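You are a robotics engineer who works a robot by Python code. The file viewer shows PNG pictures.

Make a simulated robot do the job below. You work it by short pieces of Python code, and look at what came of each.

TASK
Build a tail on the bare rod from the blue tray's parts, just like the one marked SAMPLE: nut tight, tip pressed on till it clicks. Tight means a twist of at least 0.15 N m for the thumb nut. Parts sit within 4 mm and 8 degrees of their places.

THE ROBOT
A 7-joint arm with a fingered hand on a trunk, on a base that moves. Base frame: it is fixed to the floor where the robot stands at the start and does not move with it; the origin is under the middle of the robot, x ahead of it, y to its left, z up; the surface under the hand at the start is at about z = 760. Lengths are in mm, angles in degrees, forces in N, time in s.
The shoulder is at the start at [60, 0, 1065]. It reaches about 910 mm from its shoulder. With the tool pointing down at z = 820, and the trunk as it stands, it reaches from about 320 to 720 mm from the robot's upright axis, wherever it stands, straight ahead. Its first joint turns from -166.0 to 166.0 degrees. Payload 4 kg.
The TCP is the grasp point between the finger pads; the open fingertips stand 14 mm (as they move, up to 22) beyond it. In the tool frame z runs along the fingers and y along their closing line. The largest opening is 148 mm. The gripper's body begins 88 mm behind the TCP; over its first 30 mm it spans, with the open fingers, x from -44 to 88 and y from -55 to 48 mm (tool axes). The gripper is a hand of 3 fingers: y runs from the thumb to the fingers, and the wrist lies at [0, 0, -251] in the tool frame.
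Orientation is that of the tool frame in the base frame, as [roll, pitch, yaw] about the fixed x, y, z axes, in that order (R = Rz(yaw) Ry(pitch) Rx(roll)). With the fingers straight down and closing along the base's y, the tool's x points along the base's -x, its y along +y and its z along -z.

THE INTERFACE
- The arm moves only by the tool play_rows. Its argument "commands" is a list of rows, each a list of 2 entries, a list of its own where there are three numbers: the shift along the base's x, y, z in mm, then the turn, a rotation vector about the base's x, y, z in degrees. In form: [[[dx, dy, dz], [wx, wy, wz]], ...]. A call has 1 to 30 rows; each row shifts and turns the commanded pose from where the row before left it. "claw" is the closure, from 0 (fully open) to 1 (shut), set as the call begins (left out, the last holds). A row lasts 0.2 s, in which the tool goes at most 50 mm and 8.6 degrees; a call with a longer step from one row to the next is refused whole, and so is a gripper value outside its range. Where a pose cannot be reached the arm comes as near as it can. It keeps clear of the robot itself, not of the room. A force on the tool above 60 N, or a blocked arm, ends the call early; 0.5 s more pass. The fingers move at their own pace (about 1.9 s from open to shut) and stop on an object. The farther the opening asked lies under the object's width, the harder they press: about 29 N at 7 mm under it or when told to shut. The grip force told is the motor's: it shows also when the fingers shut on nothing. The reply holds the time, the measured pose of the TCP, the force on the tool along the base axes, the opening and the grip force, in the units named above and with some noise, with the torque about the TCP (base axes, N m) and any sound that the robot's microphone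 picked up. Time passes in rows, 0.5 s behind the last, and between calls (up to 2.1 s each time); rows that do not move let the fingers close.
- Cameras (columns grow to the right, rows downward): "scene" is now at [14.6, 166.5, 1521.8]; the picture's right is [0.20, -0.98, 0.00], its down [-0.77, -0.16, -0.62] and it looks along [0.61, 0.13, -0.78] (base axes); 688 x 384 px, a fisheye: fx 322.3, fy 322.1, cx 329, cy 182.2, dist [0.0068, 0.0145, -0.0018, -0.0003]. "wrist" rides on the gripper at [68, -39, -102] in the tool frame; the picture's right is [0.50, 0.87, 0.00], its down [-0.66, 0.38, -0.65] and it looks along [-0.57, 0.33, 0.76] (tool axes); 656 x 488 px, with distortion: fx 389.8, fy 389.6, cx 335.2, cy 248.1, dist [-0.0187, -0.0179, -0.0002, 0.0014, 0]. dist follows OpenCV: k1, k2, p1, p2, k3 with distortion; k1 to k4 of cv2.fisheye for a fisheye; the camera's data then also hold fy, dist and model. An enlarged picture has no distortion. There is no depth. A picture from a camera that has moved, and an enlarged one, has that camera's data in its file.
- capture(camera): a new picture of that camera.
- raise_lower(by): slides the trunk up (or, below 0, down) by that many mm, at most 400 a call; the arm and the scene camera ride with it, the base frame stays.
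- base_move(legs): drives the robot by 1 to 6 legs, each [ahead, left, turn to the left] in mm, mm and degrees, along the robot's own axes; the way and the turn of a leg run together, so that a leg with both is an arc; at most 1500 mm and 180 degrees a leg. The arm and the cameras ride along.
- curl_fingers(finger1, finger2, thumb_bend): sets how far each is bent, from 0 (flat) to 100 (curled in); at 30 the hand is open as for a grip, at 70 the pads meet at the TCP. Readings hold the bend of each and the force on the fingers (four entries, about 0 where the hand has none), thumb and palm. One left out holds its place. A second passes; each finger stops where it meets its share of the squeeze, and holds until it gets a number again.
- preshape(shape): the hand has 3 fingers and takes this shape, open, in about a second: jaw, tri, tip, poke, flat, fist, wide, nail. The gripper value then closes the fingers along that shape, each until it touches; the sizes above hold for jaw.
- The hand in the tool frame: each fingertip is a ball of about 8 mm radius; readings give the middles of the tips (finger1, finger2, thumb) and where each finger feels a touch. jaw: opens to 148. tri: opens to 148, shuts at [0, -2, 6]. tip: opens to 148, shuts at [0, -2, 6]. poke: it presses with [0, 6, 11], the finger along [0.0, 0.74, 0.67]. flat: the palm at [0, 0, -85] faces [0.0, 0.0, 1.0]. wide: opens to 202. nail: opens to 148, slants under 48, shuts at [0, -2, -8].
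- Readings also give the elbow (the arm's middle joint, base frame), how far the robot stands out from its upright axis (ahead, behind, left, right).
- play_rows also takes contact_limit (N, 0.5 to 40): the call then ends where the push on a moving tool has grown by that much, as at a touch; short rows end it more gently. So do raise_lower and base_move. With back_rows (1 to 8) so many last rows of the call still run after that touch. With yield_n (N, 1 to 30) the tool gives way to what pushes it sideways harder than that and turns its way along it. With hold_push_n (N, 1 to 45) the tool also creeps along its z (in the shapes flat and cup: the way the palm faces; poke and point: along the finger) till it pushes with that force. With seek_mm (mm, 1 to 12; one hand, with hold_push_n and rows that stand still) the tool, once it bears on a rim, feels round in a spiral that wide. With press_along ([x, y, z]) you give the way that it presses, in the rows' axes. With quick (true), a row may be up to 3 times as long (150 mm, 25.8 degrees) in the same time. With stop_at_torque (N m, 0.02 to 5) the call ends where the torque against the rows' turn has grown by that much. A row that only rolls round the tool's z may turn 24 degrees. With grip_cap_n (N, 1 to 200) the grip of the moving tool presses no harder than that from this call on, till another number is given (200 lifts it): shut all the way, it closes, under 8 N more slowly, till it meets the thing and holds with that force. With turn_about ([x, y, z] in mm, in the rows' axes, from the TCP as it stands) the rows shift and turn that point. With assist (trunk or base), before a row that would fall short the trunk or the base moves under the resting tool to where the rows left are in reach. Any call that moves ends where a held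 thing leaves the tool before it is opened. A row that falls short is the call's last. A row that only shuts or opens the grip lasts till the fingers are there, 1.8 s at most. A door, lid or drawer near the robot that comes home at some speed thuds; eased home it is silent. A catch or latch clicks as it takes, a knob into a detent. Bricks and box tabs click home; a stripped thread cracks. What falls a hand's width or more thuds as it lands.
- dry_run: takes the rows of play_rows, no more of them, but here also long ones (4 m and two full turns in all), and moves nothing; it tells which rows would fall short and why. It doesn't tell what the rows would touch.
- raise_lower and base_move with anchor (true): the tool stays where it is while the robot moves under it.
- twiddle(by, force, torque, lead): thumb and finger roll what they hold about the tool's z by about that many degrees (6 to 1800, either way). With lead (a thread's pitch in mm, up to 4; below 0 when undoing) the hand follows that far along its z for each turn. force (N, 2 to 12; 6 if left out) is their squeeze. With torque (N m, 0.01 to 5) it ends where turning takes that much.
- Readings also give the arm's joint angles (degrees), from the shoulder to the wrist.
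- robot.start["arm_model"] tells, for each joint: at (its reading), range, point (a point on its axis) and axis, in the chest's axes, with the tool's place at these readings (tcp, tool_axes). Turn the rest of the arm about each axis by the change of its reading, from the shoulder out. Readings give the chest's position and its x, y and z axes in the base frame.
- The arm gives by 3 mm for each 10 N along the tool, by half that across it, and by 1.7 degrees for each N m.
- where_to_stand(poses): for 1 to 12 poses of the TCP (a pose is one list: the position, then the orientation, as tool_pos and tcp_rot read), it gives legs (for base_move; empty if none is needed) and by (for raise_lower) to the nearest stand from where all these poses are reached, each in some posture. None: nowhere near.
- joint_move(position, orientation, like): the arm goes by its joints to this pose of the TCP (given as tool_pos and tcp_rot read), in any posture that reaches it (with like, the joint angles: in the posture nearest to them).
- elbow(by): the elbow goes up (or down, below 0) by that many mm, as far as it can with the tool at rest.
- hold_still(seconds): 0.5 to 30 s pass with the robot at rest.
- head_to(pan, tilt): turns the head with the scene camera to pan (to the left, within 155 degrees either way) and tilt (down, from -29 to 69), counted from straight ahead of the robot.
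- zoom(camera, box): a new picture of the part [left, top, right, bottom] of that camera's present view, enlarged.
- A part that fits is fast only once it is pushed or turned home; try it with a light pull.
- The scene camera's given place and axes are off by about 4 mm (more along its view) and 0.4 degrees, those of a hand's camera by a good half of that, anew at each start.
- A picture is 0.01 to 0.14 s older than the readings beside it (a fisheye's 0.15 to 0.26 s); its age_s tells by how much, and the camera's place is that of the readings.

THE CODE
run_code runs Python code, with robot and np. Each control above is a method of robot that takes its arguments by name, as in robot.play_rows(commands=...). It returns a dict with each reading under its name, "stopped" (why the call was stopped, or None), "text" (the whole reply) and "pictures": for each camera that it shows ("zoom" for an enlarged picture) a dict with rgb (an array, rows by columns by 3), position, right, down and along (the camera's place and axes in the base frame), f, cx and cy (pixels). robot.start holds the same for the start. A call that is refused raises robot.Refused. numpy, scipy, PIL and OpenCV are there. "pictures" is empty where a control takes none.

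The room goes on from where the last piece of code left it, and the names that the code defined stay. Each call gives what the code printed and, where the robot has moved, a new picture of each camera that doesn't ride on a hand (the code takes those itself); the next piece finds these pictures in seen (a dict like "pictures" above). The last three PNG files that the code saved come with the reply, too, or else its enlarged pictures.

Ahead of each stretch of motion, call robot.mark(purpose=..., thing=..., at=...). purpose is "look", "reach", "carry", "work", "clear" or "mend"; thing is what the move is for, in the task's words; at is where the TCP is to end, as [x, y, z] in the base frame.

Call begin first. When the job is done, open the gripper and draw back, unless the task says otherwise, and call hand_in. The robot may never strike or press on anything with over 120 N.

Request:
begin()

```text
The code runs in /workdir/runs/start0.
t: 0.0
tool_pos: [355.8, 154.4, 1018.9]
tcp_rot: [-180.0, 0.1, 179.9]
ft_force: [0.1, 0.3, 0.5]
wrist_torque: [0.0, 0.0, 0.02]
finger_gap: 147.9
gripper_force: 0.1
shape: jaw
bend: [30.0, 30.0, 30.0]
finger forces: [0.0, 0.0, 0.0, 0.0, 0.0, 0.1]
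fingertips: [[71.8, 41.0, 6.0], [-70.9, 41.3, 5.9], [-0.3, -82.3, 5.4]]
joint angles: [-18.0, -0.1, 9.7, 120.6, 0.0, 59.5, -62.3]
elbow: [89.4, 15.2, 1402.6]
trunk travel left (down, up): [-500.0, 90.0]
robot x, y, heading: [2.5, 0.4, -0.2]
stands out: [438.0, 285.0, 339.0, 261.0]
chest position: [-0.9, 0.5, 1064.2]
chest axes: [[1.0, 0.0, 0.0], [0.0, 1.0, -0.0001], [0.0, 0.0001, 1.0]]
head pan, tilt: [11.7, 51.7]
at 0 s; pictures: scene
```

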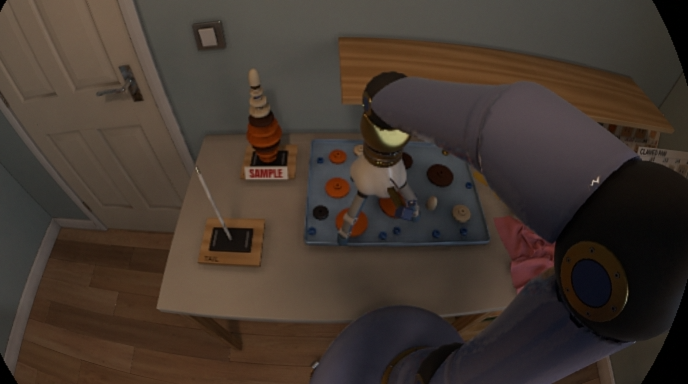

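```python
import numpy as np, cv2
from PIL import Image
print(robot.start.keys())
print({k:v for k,v in robot.start['pictures']['scene'].items() if k!='rgb'})
print(robot.start['arm_model'])
def save(p,name):
    Image.fromarray(np.asarray(p['rgb']).astype(np.uint8)).save(name)
z1=robot.zoom(camera='scene',box=[210,60,320,190]); save(z1['pictures']['zoom'],'z1.png')
print({k:v for k,v in z1['pictures']['zoom'].items() if k!='rgb'}, z1['pictures']['zoom']['rgb'].shape)
z2=robot.zoom(camera='scene',box=[295,125,500,255]); save(z2['pictures']['zoom'],'z2.png')
z3=robot.zoom(camera='scene',box=[170,155,290,275]); save(z3['pictures']['zoom'],'z3.png')
print(z3['text'])
```

```text
dict_keys(['stopped', 'text', 't', 'tool_pos', 'tcp_rot', 'ft_force', 'wrist_torque', 'finger_gap', 'gripper_force', 'shape', 'bend', 'finger forces', 'fingertips', 'joint angles', 'elbow', 'trunk travel left (down, up)', 'robot x, y, heading', 'stands out', 'chest position', 'chest axes', 'head pan, tilt', 'pictures', 'arm_model'])
{'position': array([  14.6,  166.5, 1521.8]), 'right': array([ 2.023e-01, -9.793e-01,  1.000e-04]), 'down': array([-0.7687, -0.1589, -0.6196]), 'along': array([ 0.6068,  0.1253, -0.7849]), 'f': 322.3, 'cx': 329.0, 'cy': 182.2, 'fy': 322.1, 'dist': array([ 0.0068,  0.0145, -0.0018, -0.0003]), 'model': 'fisheye', 'age_s': 0.198}
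{'at': [-18.01, -0.1, 9.67, 120.56, 0.01, 59.54, -62.33], 'range': [[-164.0, 164.0], [-84.0, 118.0], [-147.0, 147.0], [2.0, 147.0], [-164.0, 164.0], [-115.0, 115.0], [-172.0, 172.0]], 'point': [[60.0, -0.1, -161.7], [60.0, -0.1, 0.2], [59.8, -0.2, 101.2], [91.8, 16.6, 336.9], [187.1, 66.6, 315.9], [355.0, 154.7, 204.4], [355.0, 154.7, 134.4]], 'axis': [[0.0, 0.0001, -1.0], [-0.3091, 0.951, 0.0001], [-0.0017, -0.0007, 1.0], [-0.4644, 0.8856, -0.0002], [0.7635, 0.4002, -0.5069], [-0.4643, 0.8857, 0.0], [0.0, 0.0, -1.0]], 'slides': [False, False, False, False, False, False, False], 'tcp': [355.1, 154.7, -46.3], 'tool_axes': [[-1.0, 0.0001, 0.0], [0.0001, 1.0, 0.0], [0.0, 0.0, -1.0]]}
{'position': array([  14.6,  166.5, 1521.8]), 'right': array([ 2.023e-01, -9.793e-01,  1.000e-04]), 'down': array([-0.7687, -0.1589, -0.6196]), 'along': array([ 0.6068,  0.1253, -0.7849]), 'f': 1552.4, 'cx': 681.3, 'cy': 648.3, 'age_s': 0.198} (688, 688, 3)
4.96 times; it has an f, cx and cy of its own
at 0 s; pictures: z1.png, z2.png, z3.png
```

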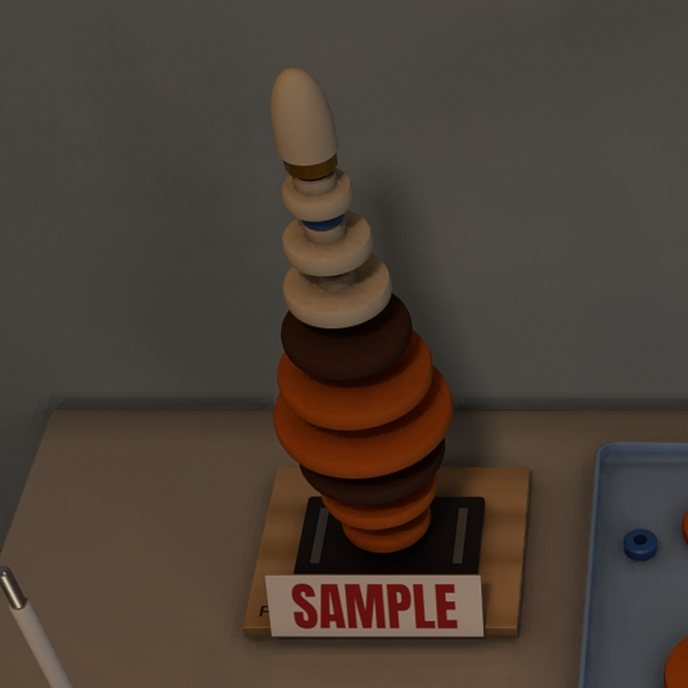

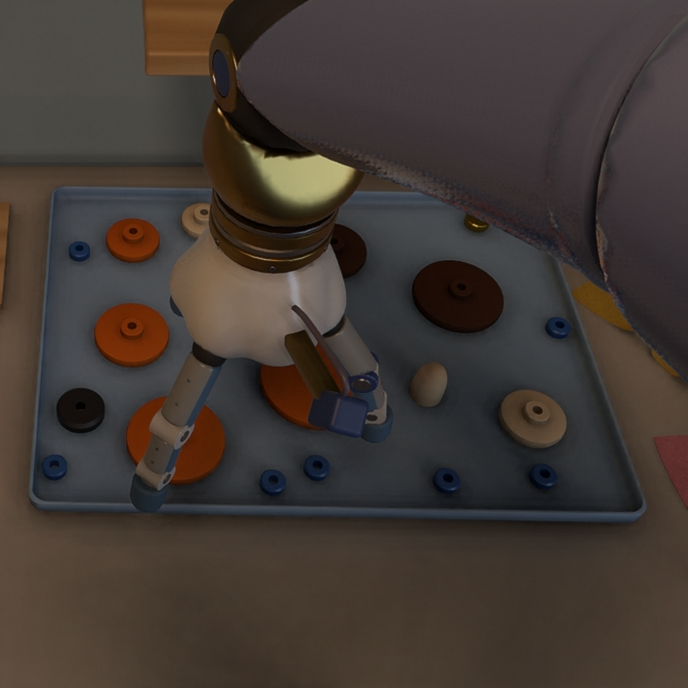

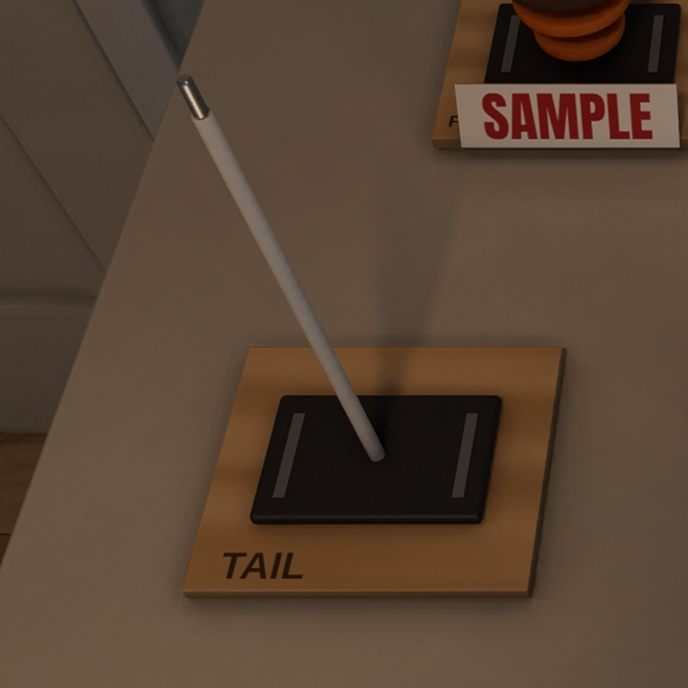

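```python
w=robot.capture(camera='wrist'); save(w['pictures']['wrist'],'w0.png')
print({k:v for k,v in w['pictures']['wrist'].items() if k!='rgb'})
z1=robot.zoom(camera='scene',box=[235,65,290,125]); save(z1['pictures']['zoom'],'z1.png')
z2=robot.zoom(camera='scene',box=[235,110,295,170]); save(z2['pictures']['zoom'],'z2.png')
print(z1['text'])
```

```text
{'position': array([ 286.9,  114.8, 1118.9]), 'right': array([-4.998e-01,  8.662e-01, -5.000e-04]), 'down': array([0.655 , 0.3783, 0.6541]), 'along': array([ 0.5668,  0.3265, -0.7564]), 'f': 389.8, 'cx': 335.2, 'cy': 248.1, 'fy': 389.6, 'dist': array([-0.0187, -0.0179, -0.0002,  0.0014,  0.    ]), 'model': 'radial', 'age_s': 0.028}
7.96 times; it has an f, cx and cy of its own
at 0 s; pictures: w0.png, z1.png, z2.png
```

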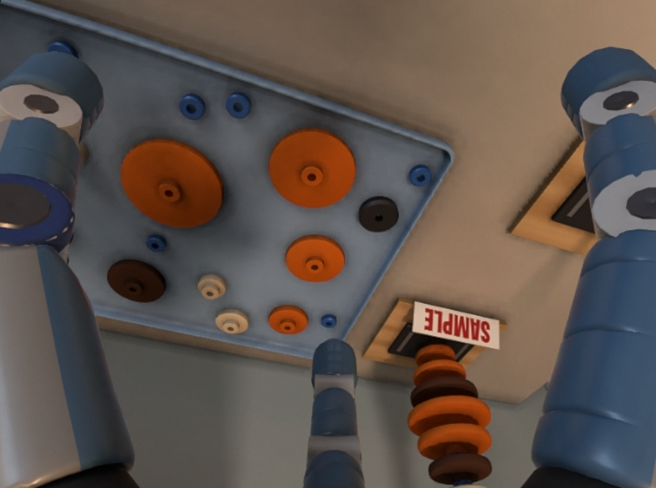

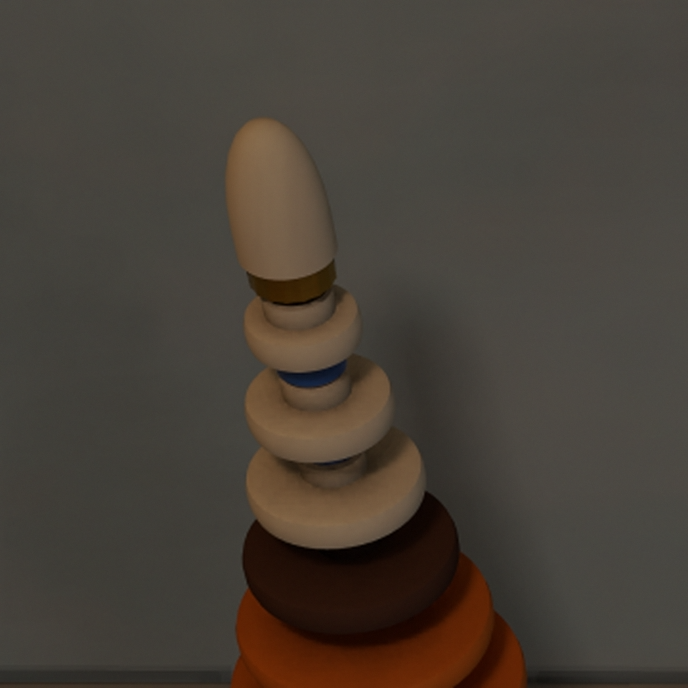

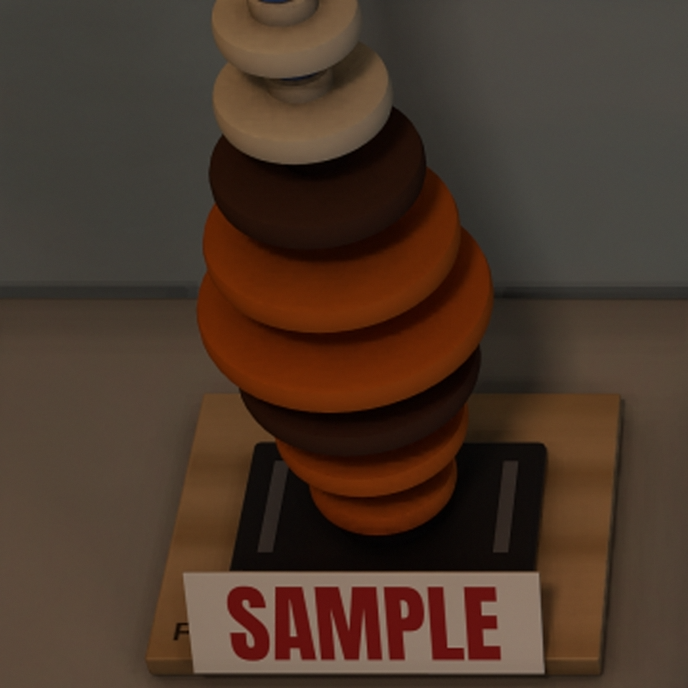

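```python
z1=robot.zoom(camera='wrist',box=[355,300,540,488]); save(z1['pictures']['zoom'],'z1.png')
z2=robot.zoom(camera='wrist',box=[255,130,455,350]); save(z2['pictures']['zoom'],'z2.png')
z3=robot.zoom(camera='wrist',box=[80,80,300,350]); save(z3['pictures']['zoom'],'z3.png')
W0=dict(w=w['pictures']['wrist'],z1=z1['pictures']['zoom'],z2=z2['pictures']['zoom'],z3=z3['pictures']['zoom'])
print(z1['text'])
```

```text
2.53 times; it has an f, cx and cy of its own
at 0 s; pictures: z1.png, z2.png, z3.png
```

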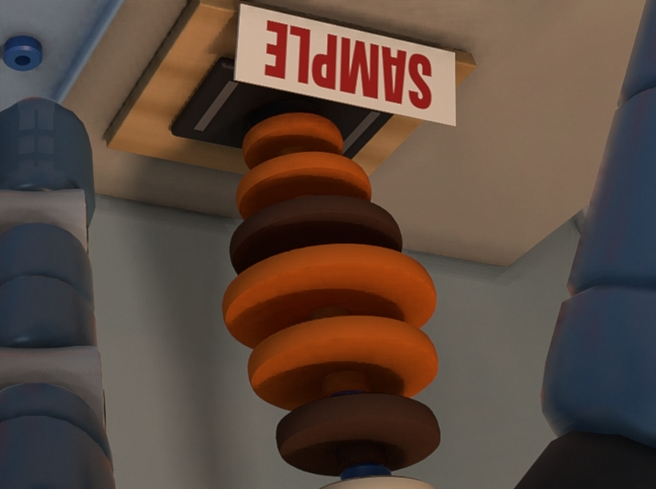

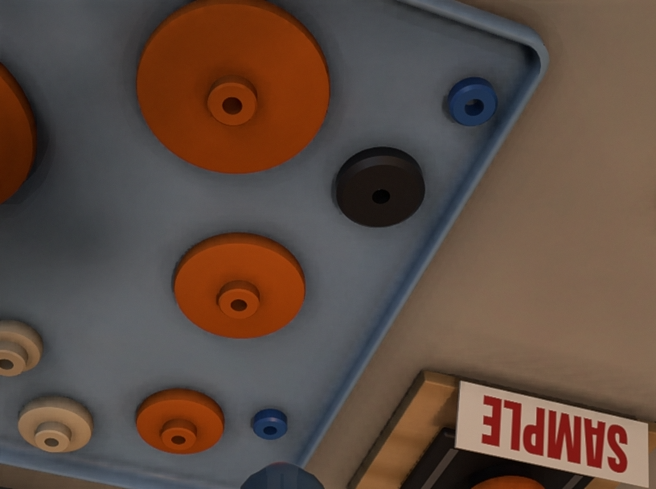

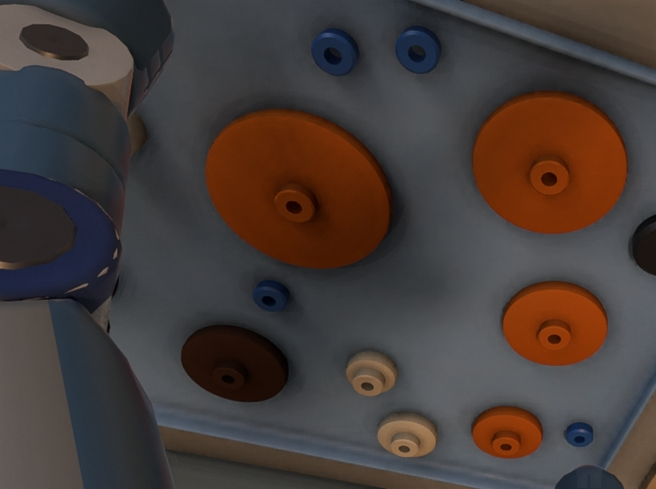

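```python
def gam(p,name,g=0.5,scale=1):
    a=np.asarray(p['rgb']).astype(float)/255
    a=(np.clip(a,0,1)**g*255).astype(np.uint8)
    if scale!=1: a=cv2.resize(a,None,fx=scale,fy=scale,interpolation=cv2.INTER_CUBIC)
    Image.fromarray(a).save(name)
def zm(cam,box): return robot.zoom(camera=cam,box=box)['pictures']['zoom']
def avgz(cam,box,n=4):
    ps=[zm(cam,box) for _ in range(n)]
    p=dict(ps[0]); p['rgb']=np.mean([np.asarray(q['rgb']).astype(float) for q in ps],axis=0)
    return p
a=avgz('wrist',[385,315,490,395]); gam(a,'z1.png',0.4,1.5)
b=avgz('scene',[240,135,296,185]); gam(b,'z2.png',0.4,1.5)
c=avgz('wrist',[400,410,505,488]); gam(c,'z3.png',0.6,1.5)
W0['sb']=a; W0['sm']=c
```

```text
at 0 s; pictures: z1.png, z2.png, z3.png
```

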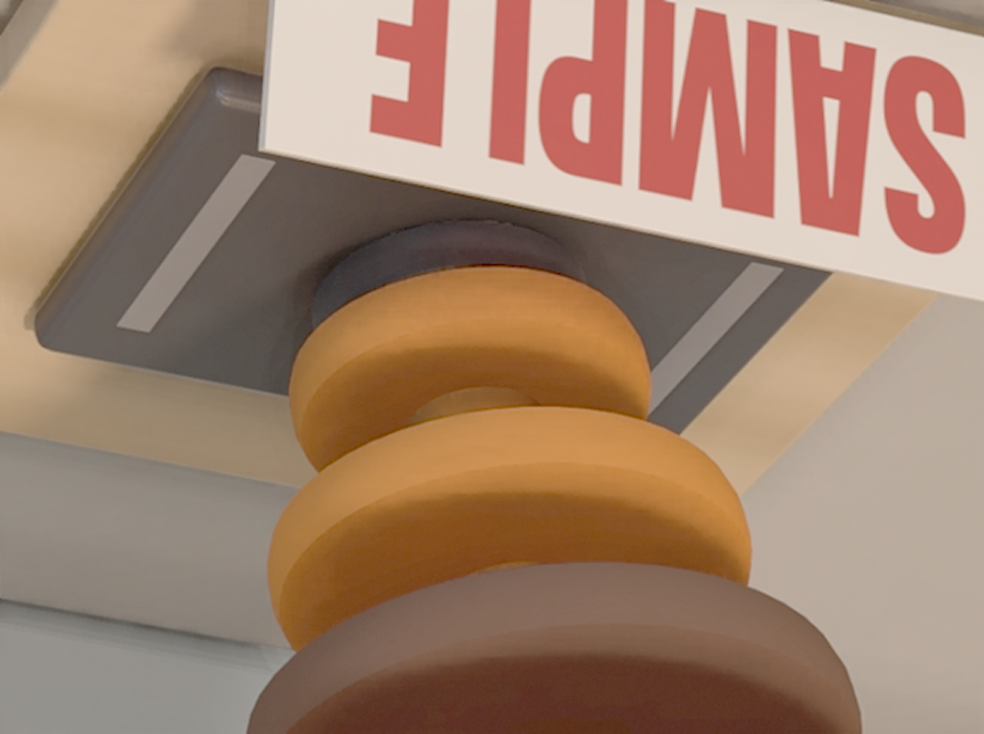

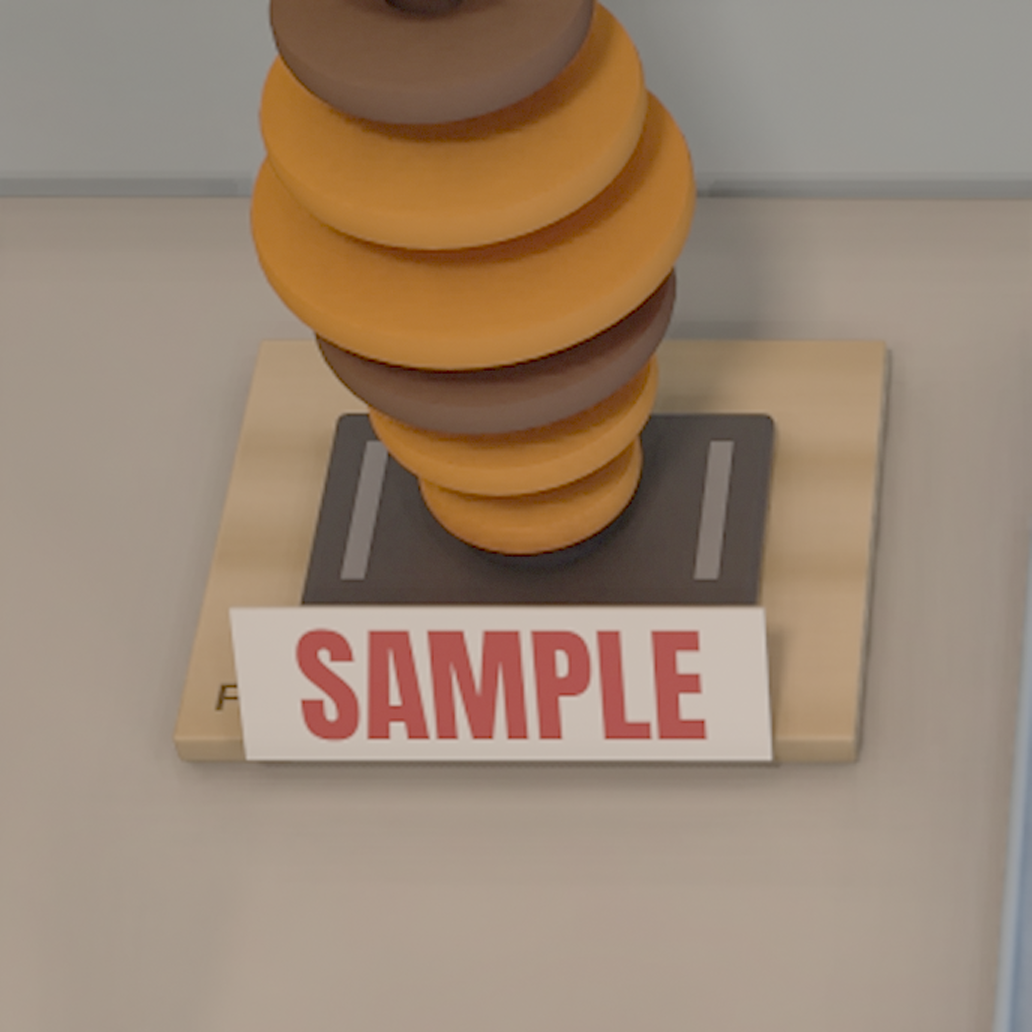

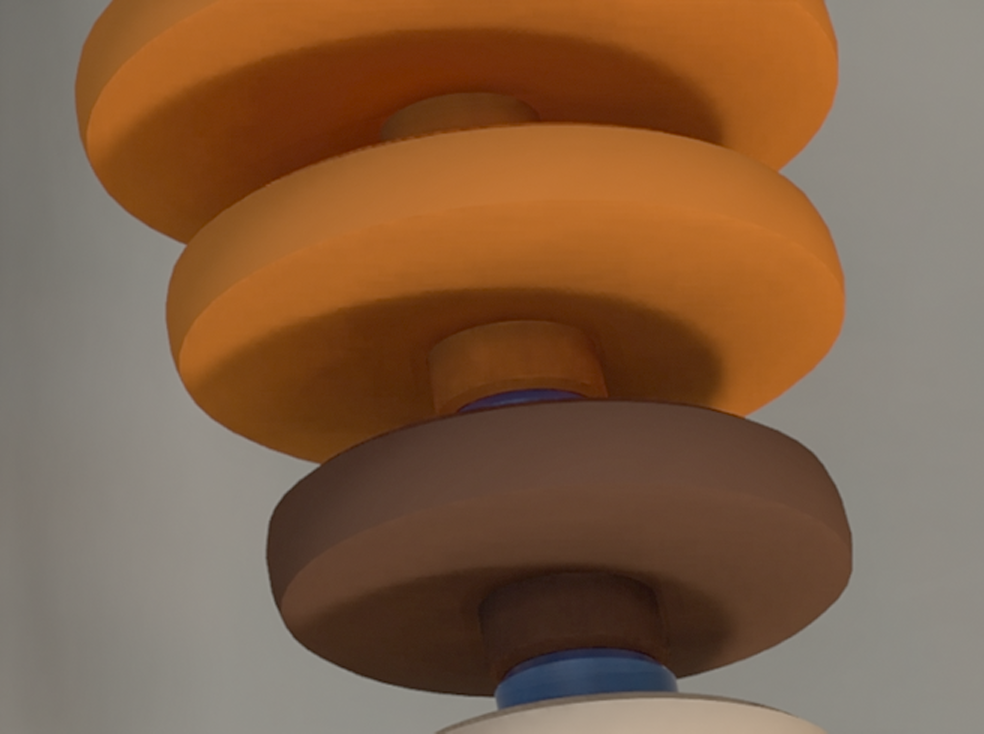

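```python
def ray(p,u,v):
    x=(u-p['cx'])/p['f']; y=(v-p['cy'])/p.get('fy',p['f'])
    if p.get('model')=='radial':
        K=np.array([[p['f'],0,p['cx']],[0,p['fy'],p['cy']],[0,0,1]])
        x,y=cv2.undistortPoints(np.array([[[u,v]]],float),K,np.array(p['dist'],float))[0,0]
    elif p.get('model')=='fisheye':
        K=np.array([[p['f'],0,p['cx']],[0,p['fy'],p['cy']],[0,0,1]])
        x,y=cv2.fisheye.undistortPoints(np.array([[[u,v]]],float),K,np.array(p['dist'],float))[0,0]
    d=x*np.array(p['right'])+y*np.array(p['down'])+np.array(p['along'])
    return np.array(p['position'],float),d/np.linalg.norm(d)
def onz(p,u,v,z):
    o,d=ray(p,u,v); return o+d*(z-o[2])/d[2]
def proj(p,P):
    P=np.atleast_2d(P)-np.array(p['position'])
    X=np.stack([P@np.array(p['right']),P@np.array(p['down']),P@np.array(p['along'])],1)
    if p.get('model')=='radial':
        K=np.array([[p['f'],0,p['cx']],[0,p['fy'],p['cy']],[0,0,1]])
        return cv2.projectPoints(X,np.zeros(3),np.zeros(3),K,np.array(p['dist'],float))[0][:,0]
    if p.get('model')=='fisheye':
        K=np.array([[p['f'],0,p['cx']],[0,p['fy'],p['cy']],[0,0,1]])
        return cv2.fisheye.projectPoints(X[None],np.zeros(3),np.zeros(3),K,np.array(p['dist'],float))[0][0]
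    return np.stack([X[:,0]/X[:,2]*p['f']+p['cx'],X[:,1]/X[:,2]*p['f']+p['cy']],1)
def tri(rays):
    A=np.zeros((3,3));b=np.zeros(3)
    for o,d in rays:
        M=np.eye(3)-np.outer(d,d);A+=M;b+=M@o
    P=np.linalg.solve(A,b)
    return P,[float(np.linalg.norm(np.cross(P-o,d))) for o,d in rays]
S0={}
S0['tl']=avgz('scene',[300,135,385,245]); gam(S0['tl'],'z1.png',0.6)
S0['tr']=avgz('scene',[380,135,490,245]); gam(S0['tr'],'z2.png',0.6)
S0['rod']=avgz('scene',[180,160,270,270]); gam(S0['rod'],'z3.png',0.6)
for k in S0: print(k,S0[k]['f'],S0[k]['cx'],S0[k]['cy'],S0[k]['rgb'].shape,S0[k]['position'])
```

```text
tl 1974.3 258.3 294.5 (688, 688, 3) [  14.6  166.5 1521.8]
tr 1755.9 -280.2 296.0 (688, 688, 3) [  14.6  166.5 1521.8]
rod 1833.2 981.9 135.8 (688, 688, 3) [  14.6  166.5 1521.8]
at 0 s; pictures: z1.png, z2.png, z3.png
```

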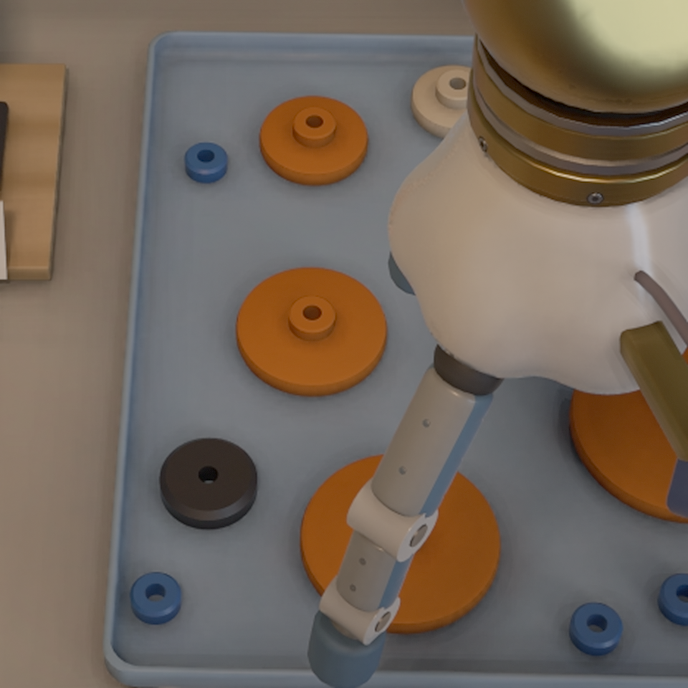

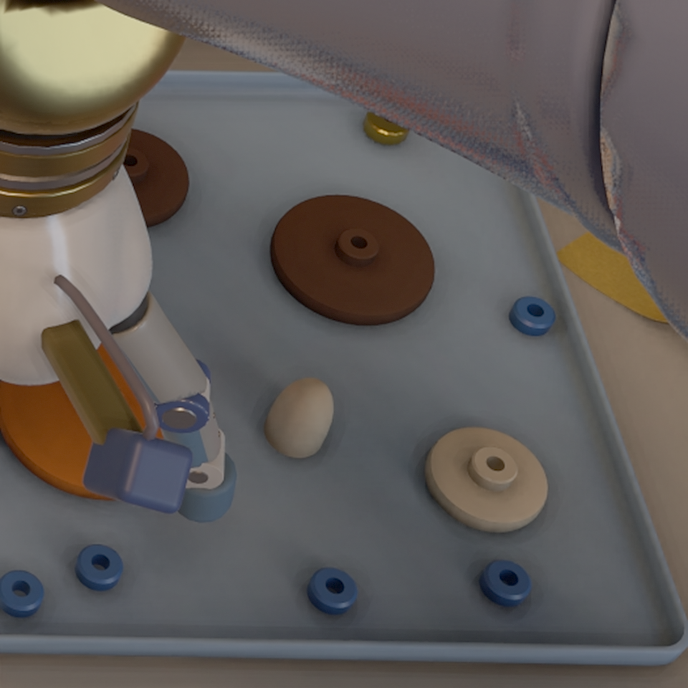

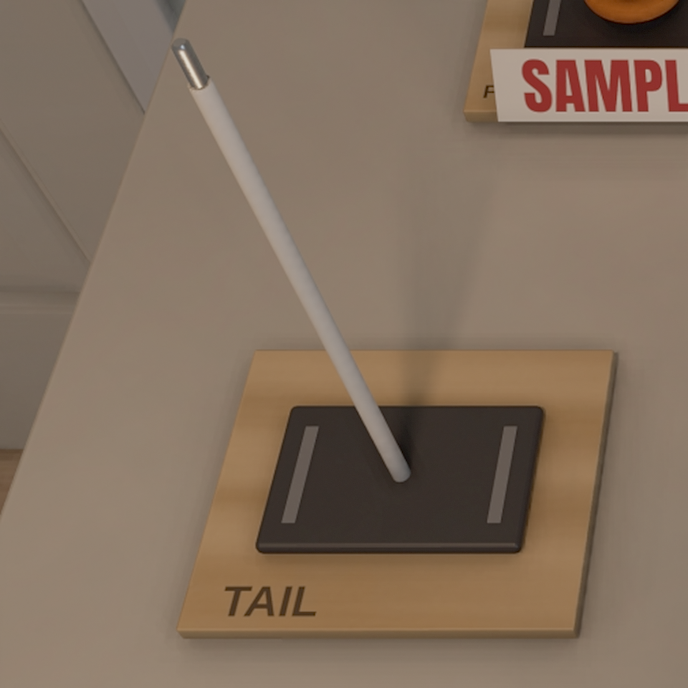

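```python
pairs={'black':((208,474),('z2',381,196)),'oS':((314,121.5),('z2',178.5,439.5)),'oM':((312,313),('z2',238.5,304.5)),
'sp_a':((156,592),('z2',474,106)),'sp_b':((206,156),('z2',269.5,429.5)),'cM':((457,83),('z2',51,442)),'sp_c':((596,623),('z3',417.5,52.5))}
for k,(s,(n,u,v)) in pairs.items():
    P,e=tri([ray(S0['tl'],*s),ray(W0[n],u,v)]); print(k,P.round(1),np.round(e,1))
P,e=tri([ray(S0['tr'],131,160),ray(W0['z3'],227,377)]); print('bM',P.round(1),np.round(e,1))
P,e=tri([ray(S0['tr'],100,562),ray(W0['z3'],333,54)]); print('sp_d',P.round(1),np.round(e,1))
# rod
for z in (770,775,780,785):
    B=onz(S0['rod'],401,475,z)
    o,d=ray(S0['rod'],180,44)
    T,e=tri([(o,d),(B,np.array([0,0,1.]))])
    o,d=ray(S0['rod'],200,86)
    T2,e2=tri([(o,d),(B,np.array([0,0,1.]))])
    print(z,B.round(1),T.round(1),np.round(e,1),T2.round(1))
for uv in [(178,632),(579,632),(614,351),(256,351)]: print(onz(S0['rod'],*uv,770).round(1))
# sample sign corners
```

```text
black [490.1 288.  766.2] [1.8 1.8]
oS [712.3 281.1 771.9] [0. 0.]
oM [589.5 259.1 769.4] [0.7 0.7]
sp_a [424.7 296.  768. ] [2.2 2.2]
sp_b [685.7 333.1 761.9] [0.5 0.5]
cM [757.5 211.6 770.2] [0.9 0.9]
sp_c [441.2 107.3 782.3] [2.3 2.3]
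bM [744.7  70.9 768.2] [1.8 1.8]
sp_d [443.1  76.  817.4] [1.7 1.7]
770 [349.3 506.  770. ] [ 349.8  505.5 1067.4] [0.7 0.7] [ 349.6  505.7 1046.2]
775 [347.1 503.7 775. ] [ 347.5  503.3 1070.4] [0.7 0.7] [ 347.3  503.4 1049.3]
780 [344.8 501.5 780. ] [ 345.3  501.  1073.4] [0.7 0.7] [ 345.1  501.2 1052.5]
785 [342.6 499.2 785. ] [ 343.1  498.7 1076.4] [0.7 0.7] [ 342.9  498.9 1055.6]
[259.3 570.3 770. ]
[294.2 401.3 770. ]
[431.8 432.3 770. ]
[397.2 599.9 770. ]
at 0 s; pictures: none, as the robot has not moved
```

```python
S0['sam']=avgz('scene',[225,62,310,185]); gam(S0['sam'],'z1.png',0.55,1.5)
W0['sam']=avgz('wrist',[355,295,520,488]); gam(W0['sam'],'z2.png',0.55,2)
print(S0['sam']['f'],W0['sam']['f'])
```

```text
1659.4 964.7
at 0 s; pictures: z1.png, z2.png
```

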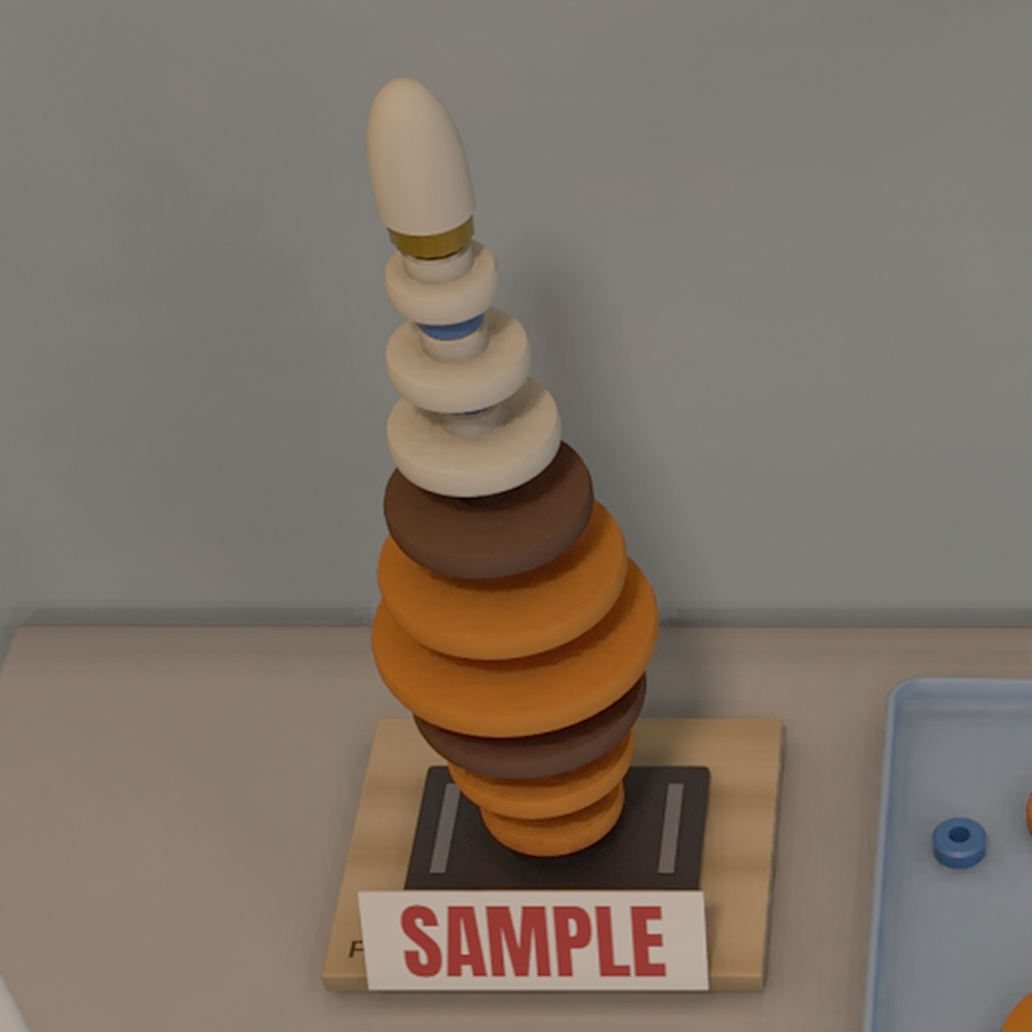

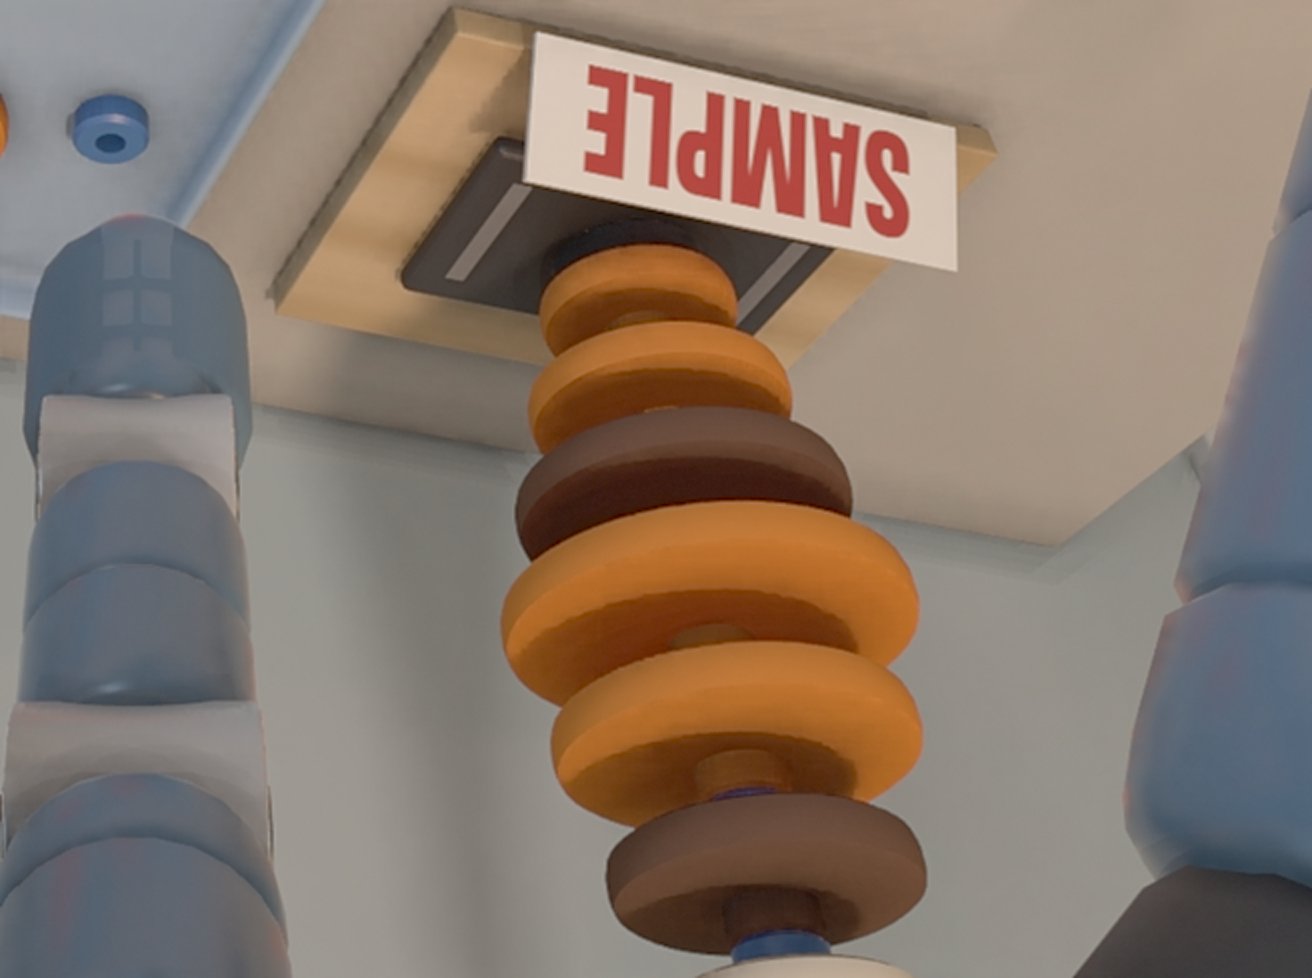

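```python
from scipy.optimize import least_squares
sc={'oS':(481,624,856),'oM':(450,634,818),'bL':(414,646,779),'oXL':(372,658,737),'oL':(378,626,659),'bM':(384,593,578),'cL':(388,561,497),'cM':(386,530,412),'cS':(386,497,324)}
wr={'oS':(541,738,245),'oM':(529,791,322),'bL':(516,853,407),'oXL':(502,918,502),'oL':(552,923,642),'bM':(607,927,795)}
th=np.linspace(0,2*np.pi,180,endpoint=False)
def circ(c,r): return np.stack([c[0]+r*np.cos(th),c[1]+r*np.sin(th),np.full_like(th,c[2])],1)
def barrel(c,R,t=12): 
    c=np.array(c); return np.vstack([circ(c,R),circ(c+[0,0,t/2],R-1.3),circ(c-[0,0,t/2],R-1.3)])
names=list(sc)
def res(x):
    r=[]
    for i,n in enumerate(names):
        B=barrel([x[0],x[1],x[2+2*i]],x[3+2*i])
        q=(proj(S0['sam'],B)+.5)*1.5-.5
        r+=[q[:,0].min()-sc[n][0],q[:,0].max()-sc[n][1],q[:,1].max()-sc[n][2]]
        if n in wr:
            q=(proj(W0['sam'],B)+.5)*2-.5
            r+=[q[:,0].min()-wr[n][0]+x[-2],q[:,0].max()-wr[n][1]+x[-2],q[:,1].min()-wr[n][2]+x[-1]]
    return np.array(r+[x[-2]/5,x[-1]/5])
x0=[650,480]+sum([[800+30*i,30] for i in range(9)],[])+[0,0]
s=least_squares(res,x0); x=s.x
print(x[:2],x[-2:],np.abs(s.fun).max())
for i,n in enumerate(names): print(n,round(x[2+2*i],1),round(2*x[3+2*i],1), round(x[2+2*i]-x[2*i],1) if i else '')
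for nm,uv in [('tiptop',(402,80)),('nut',(432,228))]:
    print(nm,tri([ray(S0['sam'],uv[0]/1.5,uv[1]/1.5),(np.array([x[0],x[1],0]),np.array([0,0,1.]))]))
# tray widths
def wid(p,l,r,z):
    return np.linalg.norm(onz(p,*l,z)-onz(p,*r,z))
print('oS',wid(S0['tl'],(260,140),(368,140),763),'oM',wid(S0['tl'],(236,330),(387,330),763),'oL',wid(S0['tl'],(301,542),(501,542),763),'black',wid(S0['tl'],(160,482),(257,482),763),'sp',wid(S0['tl'],(131,598),(182,598),763))
print('hub',wid(S0['tl'],(289,315),(335,315),772),'hole',wid(S0['tl'],(303,313),(321.5,313),772),wid(S0['tl'],(198,474),(218,474),766),wid(S0['tl'],(145,592),(166,592),766))
print('bL',wid(S0['tr'],(271,255),(435,262),763),'cL',wid(S0['tr'],(425,476),(548,482),763),'nut',wid(S0['tr'],(364,125),(410,127),763))
print('rod',wid(S0['rod'],(391,474),(411,474),780),wid(S0['rod'],(190,92),(212,84),1050),wid(S0['rod'],(172,48),(189,42),1070))
```

```text
[642.07636218 487.71831839] [ -1.22534219 -11.74308242] 2.3878563546774103
oS 798.7 56.7 
oM 828.6 71.8 29.9
bL 858.9 88.2 30.3
oXL 889.1 104.5 30.2
oL 919.5 88.6 30.4
bM 950.0 72.5 30.5
cL 979.4 58.2 29.5
cM 1010.3 47.1 30.9
cS 1040.3 35.2 30.0
tiptop (array([ 642.31877825,  487.24300386, 1109.53438591]), [0.5335629770868834, 0.5335629770867023])
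nut (array([ 642.18935632,  487.49720874, 1058.5038897 ]), [0.24830858582857826, 0.24830858582843507])
oS 56.36504721681716 oM 72.90353054807 oL 89.11385943338321 black 44.18376993385866 sp 22.26965077323109
hub 22.076157533054218 hole 8.885502745856261 9.101118820216 9.153183270635632
bL 90.85551236738291 cL 61.709869839303835 nut 27.086949807903057
rod 8.999250872728709 7.326336226617715 5.503062181753212
at 0 s; pictures: none, as the robot has not moved
```

```python
SC=robot.capture(camera='scene')['pictures']['scene']; gam(SC,'z1.png',0.6,2)
for nm,uv in dict(fl=(159,308),fm=(330,322),bl=(204,135),bm=(330,133)).items(): print(nm,onz(SC,*uv,757).round(0))
a=onz(SC,204,135,757);b=onz(SC,330,133,757); t=(a-b)/np.linalg.norm(a-b); n=np.array([t[1],-t[0],0]); print(n,a@n)
def onwall(uv,off=0):
    o,d=ray(SC,*uv); return o+d*((a@n+off-o@n)/(d@n))
for off in (0,20,40):
  P=onwall((339,38),off); print('shelf back',P.round(0),'front',onz(SC,342,99,P[2]).round(0),onz(SC,342,99,P[2])@n, onz(SC,670,120,P[2]).round(0))
parts={'bL':onz(S0['tr'],359,243,776),'cL':onz(S0['tr'],495,463,776),'nut':onz(S0['tr'],386,120,765),'tip':onz(S0['tr'],297,428,765),
'sp_e':onz(S0['tr'],334,586,766),'sp_f':onz(S0['tr'],508,578,766),'sp_g':onz(S0['tr'],535,310,766),'sp_d':onz(S0['tr'],100,562,766),'sp_c':onz(S0['tl'],596,623,766),
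'bM':onz(S0['tr'],131,160,776),'cM':onz(S0['tl'],457,83,776),'oS':onz(S0['tl'],314,121.5,776),'oM':onz(S0['tl'],312,313,776),'black':onz(S0['tl'],208,474,768),'sp_a':onz(S0['tl'],156,592,766),'sp_b':onz(S0['tl'],206,156,766),
'oL':onz(W0['z3'],549,179,776),'oXL':onz(W0['z3'],293,208,776),'cS':onz(W0['z3'],367,386,776),'sp_h':onz(W0['z3'],268,300,766)}
for k,v in parts.items(): print(k,v.round(0),round(v@n))
print(robot.where_to_stand(poses=[[*parts['nut'],180,0,180],[*parts['cM'],180,0,180],[*parts['sp_a'],180,0,180],[*parts['sp_c'],180,0,180],[345,501,1130,180,0,180]])['text'])
```

```text
fl [110. 636. 757.]
fm [194. 201. 757.]
bl [729. 780. 757.]
bm [820. 329. 757.]
[0.98025231 0.19775088 0.        ] 868.4924195906154
shelf back [ 824.  306. 1119.] front [ 545.  249. 1119.] 582.9623882666933 [ 831. -865. 1119.]
shelf back [ 844.  309. 1110.] front [ 557.  251. 1110.] 596.0088852303269 [ 851. -890. 1110.]
shelf back [ 864.  313. 1100.] front [ 570.  253. 1100.] 609.0553821939601 [ 871. -915. 1100.]
bL [700. -54. 776.] 675
cL [ 565. -118.  776.] 531
nut [811. -75. 765.] 780
tip [575. -23. 765.] 559
sp_e [484. -41. 766.] 466
sp_f [ 505. -124.  766.] 471
sp_g [ 679. -150.  766.] 636
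sp_d [474.  71. 766.] 479
sp_c [452. 108. 766.] 464
bM [737.  74. 776.] 737
cM [751. 212. 776.] 778
oS [709. 280. 776.] 750
oM [585. 258. 776.] 625
black [491. 288. 768.] 538
sp_a [428. 297. 766.] 478
sp_b [683. 332. 766.] 735
oL [474. 195. 776.] 503
oXL [566.  75. 776.] 570
cS [693. 161. 776.] 712
sp_h [656.  78. 766.] 658
legs: [[150.0, 0.0, 0.0]]
by: 0.0
at 0 s; pictures: scene, z1.png
```

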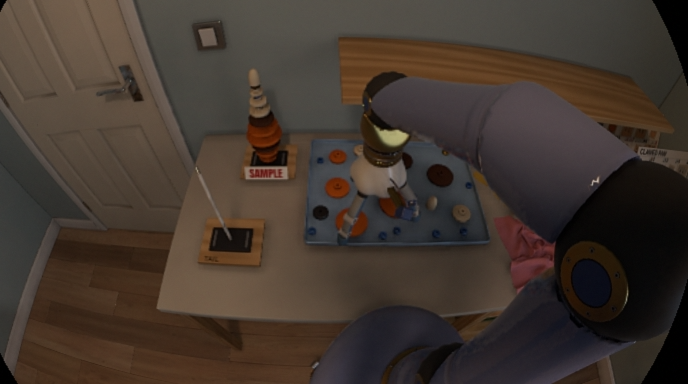

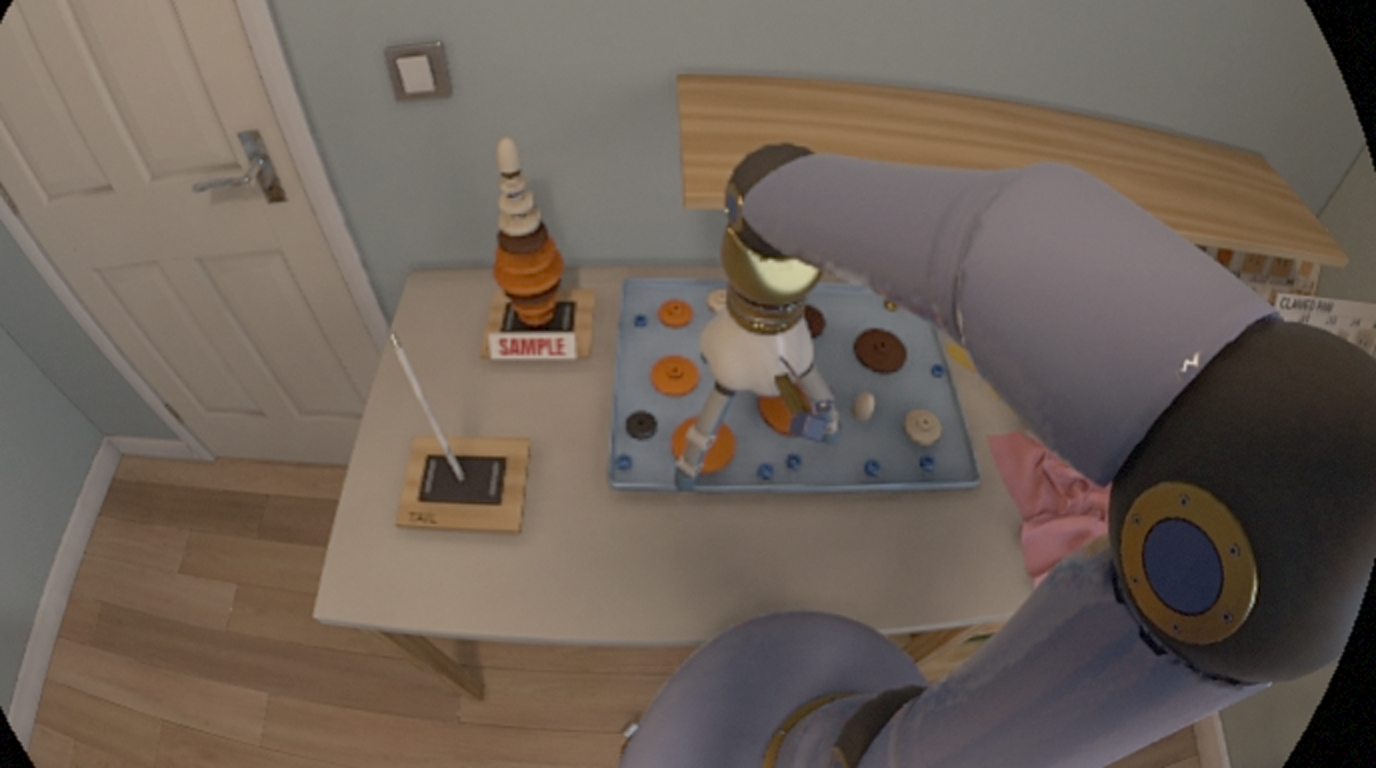

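```python
S0['shelf']=avgz('scene',[320,25,400,115],2); gam(S0['shelf'],'z1.png',0.6)
S0['floor']=avgz('scene',[30,190,180,340],2); gam(S0['floor'],'z2.png',0.6)
S0['front']=avgz('scene',[270,290,520,384],2); gam(S0['front'],'z3.png',0.6,1.5)
for uv in [(59,227),(105,231)]: print(onz(SC,*uv,0)@n)
```

```text
845.5104435843166
849.1781463386632
at 0 s; pictures: z1.png, z2.png, z3.png
```

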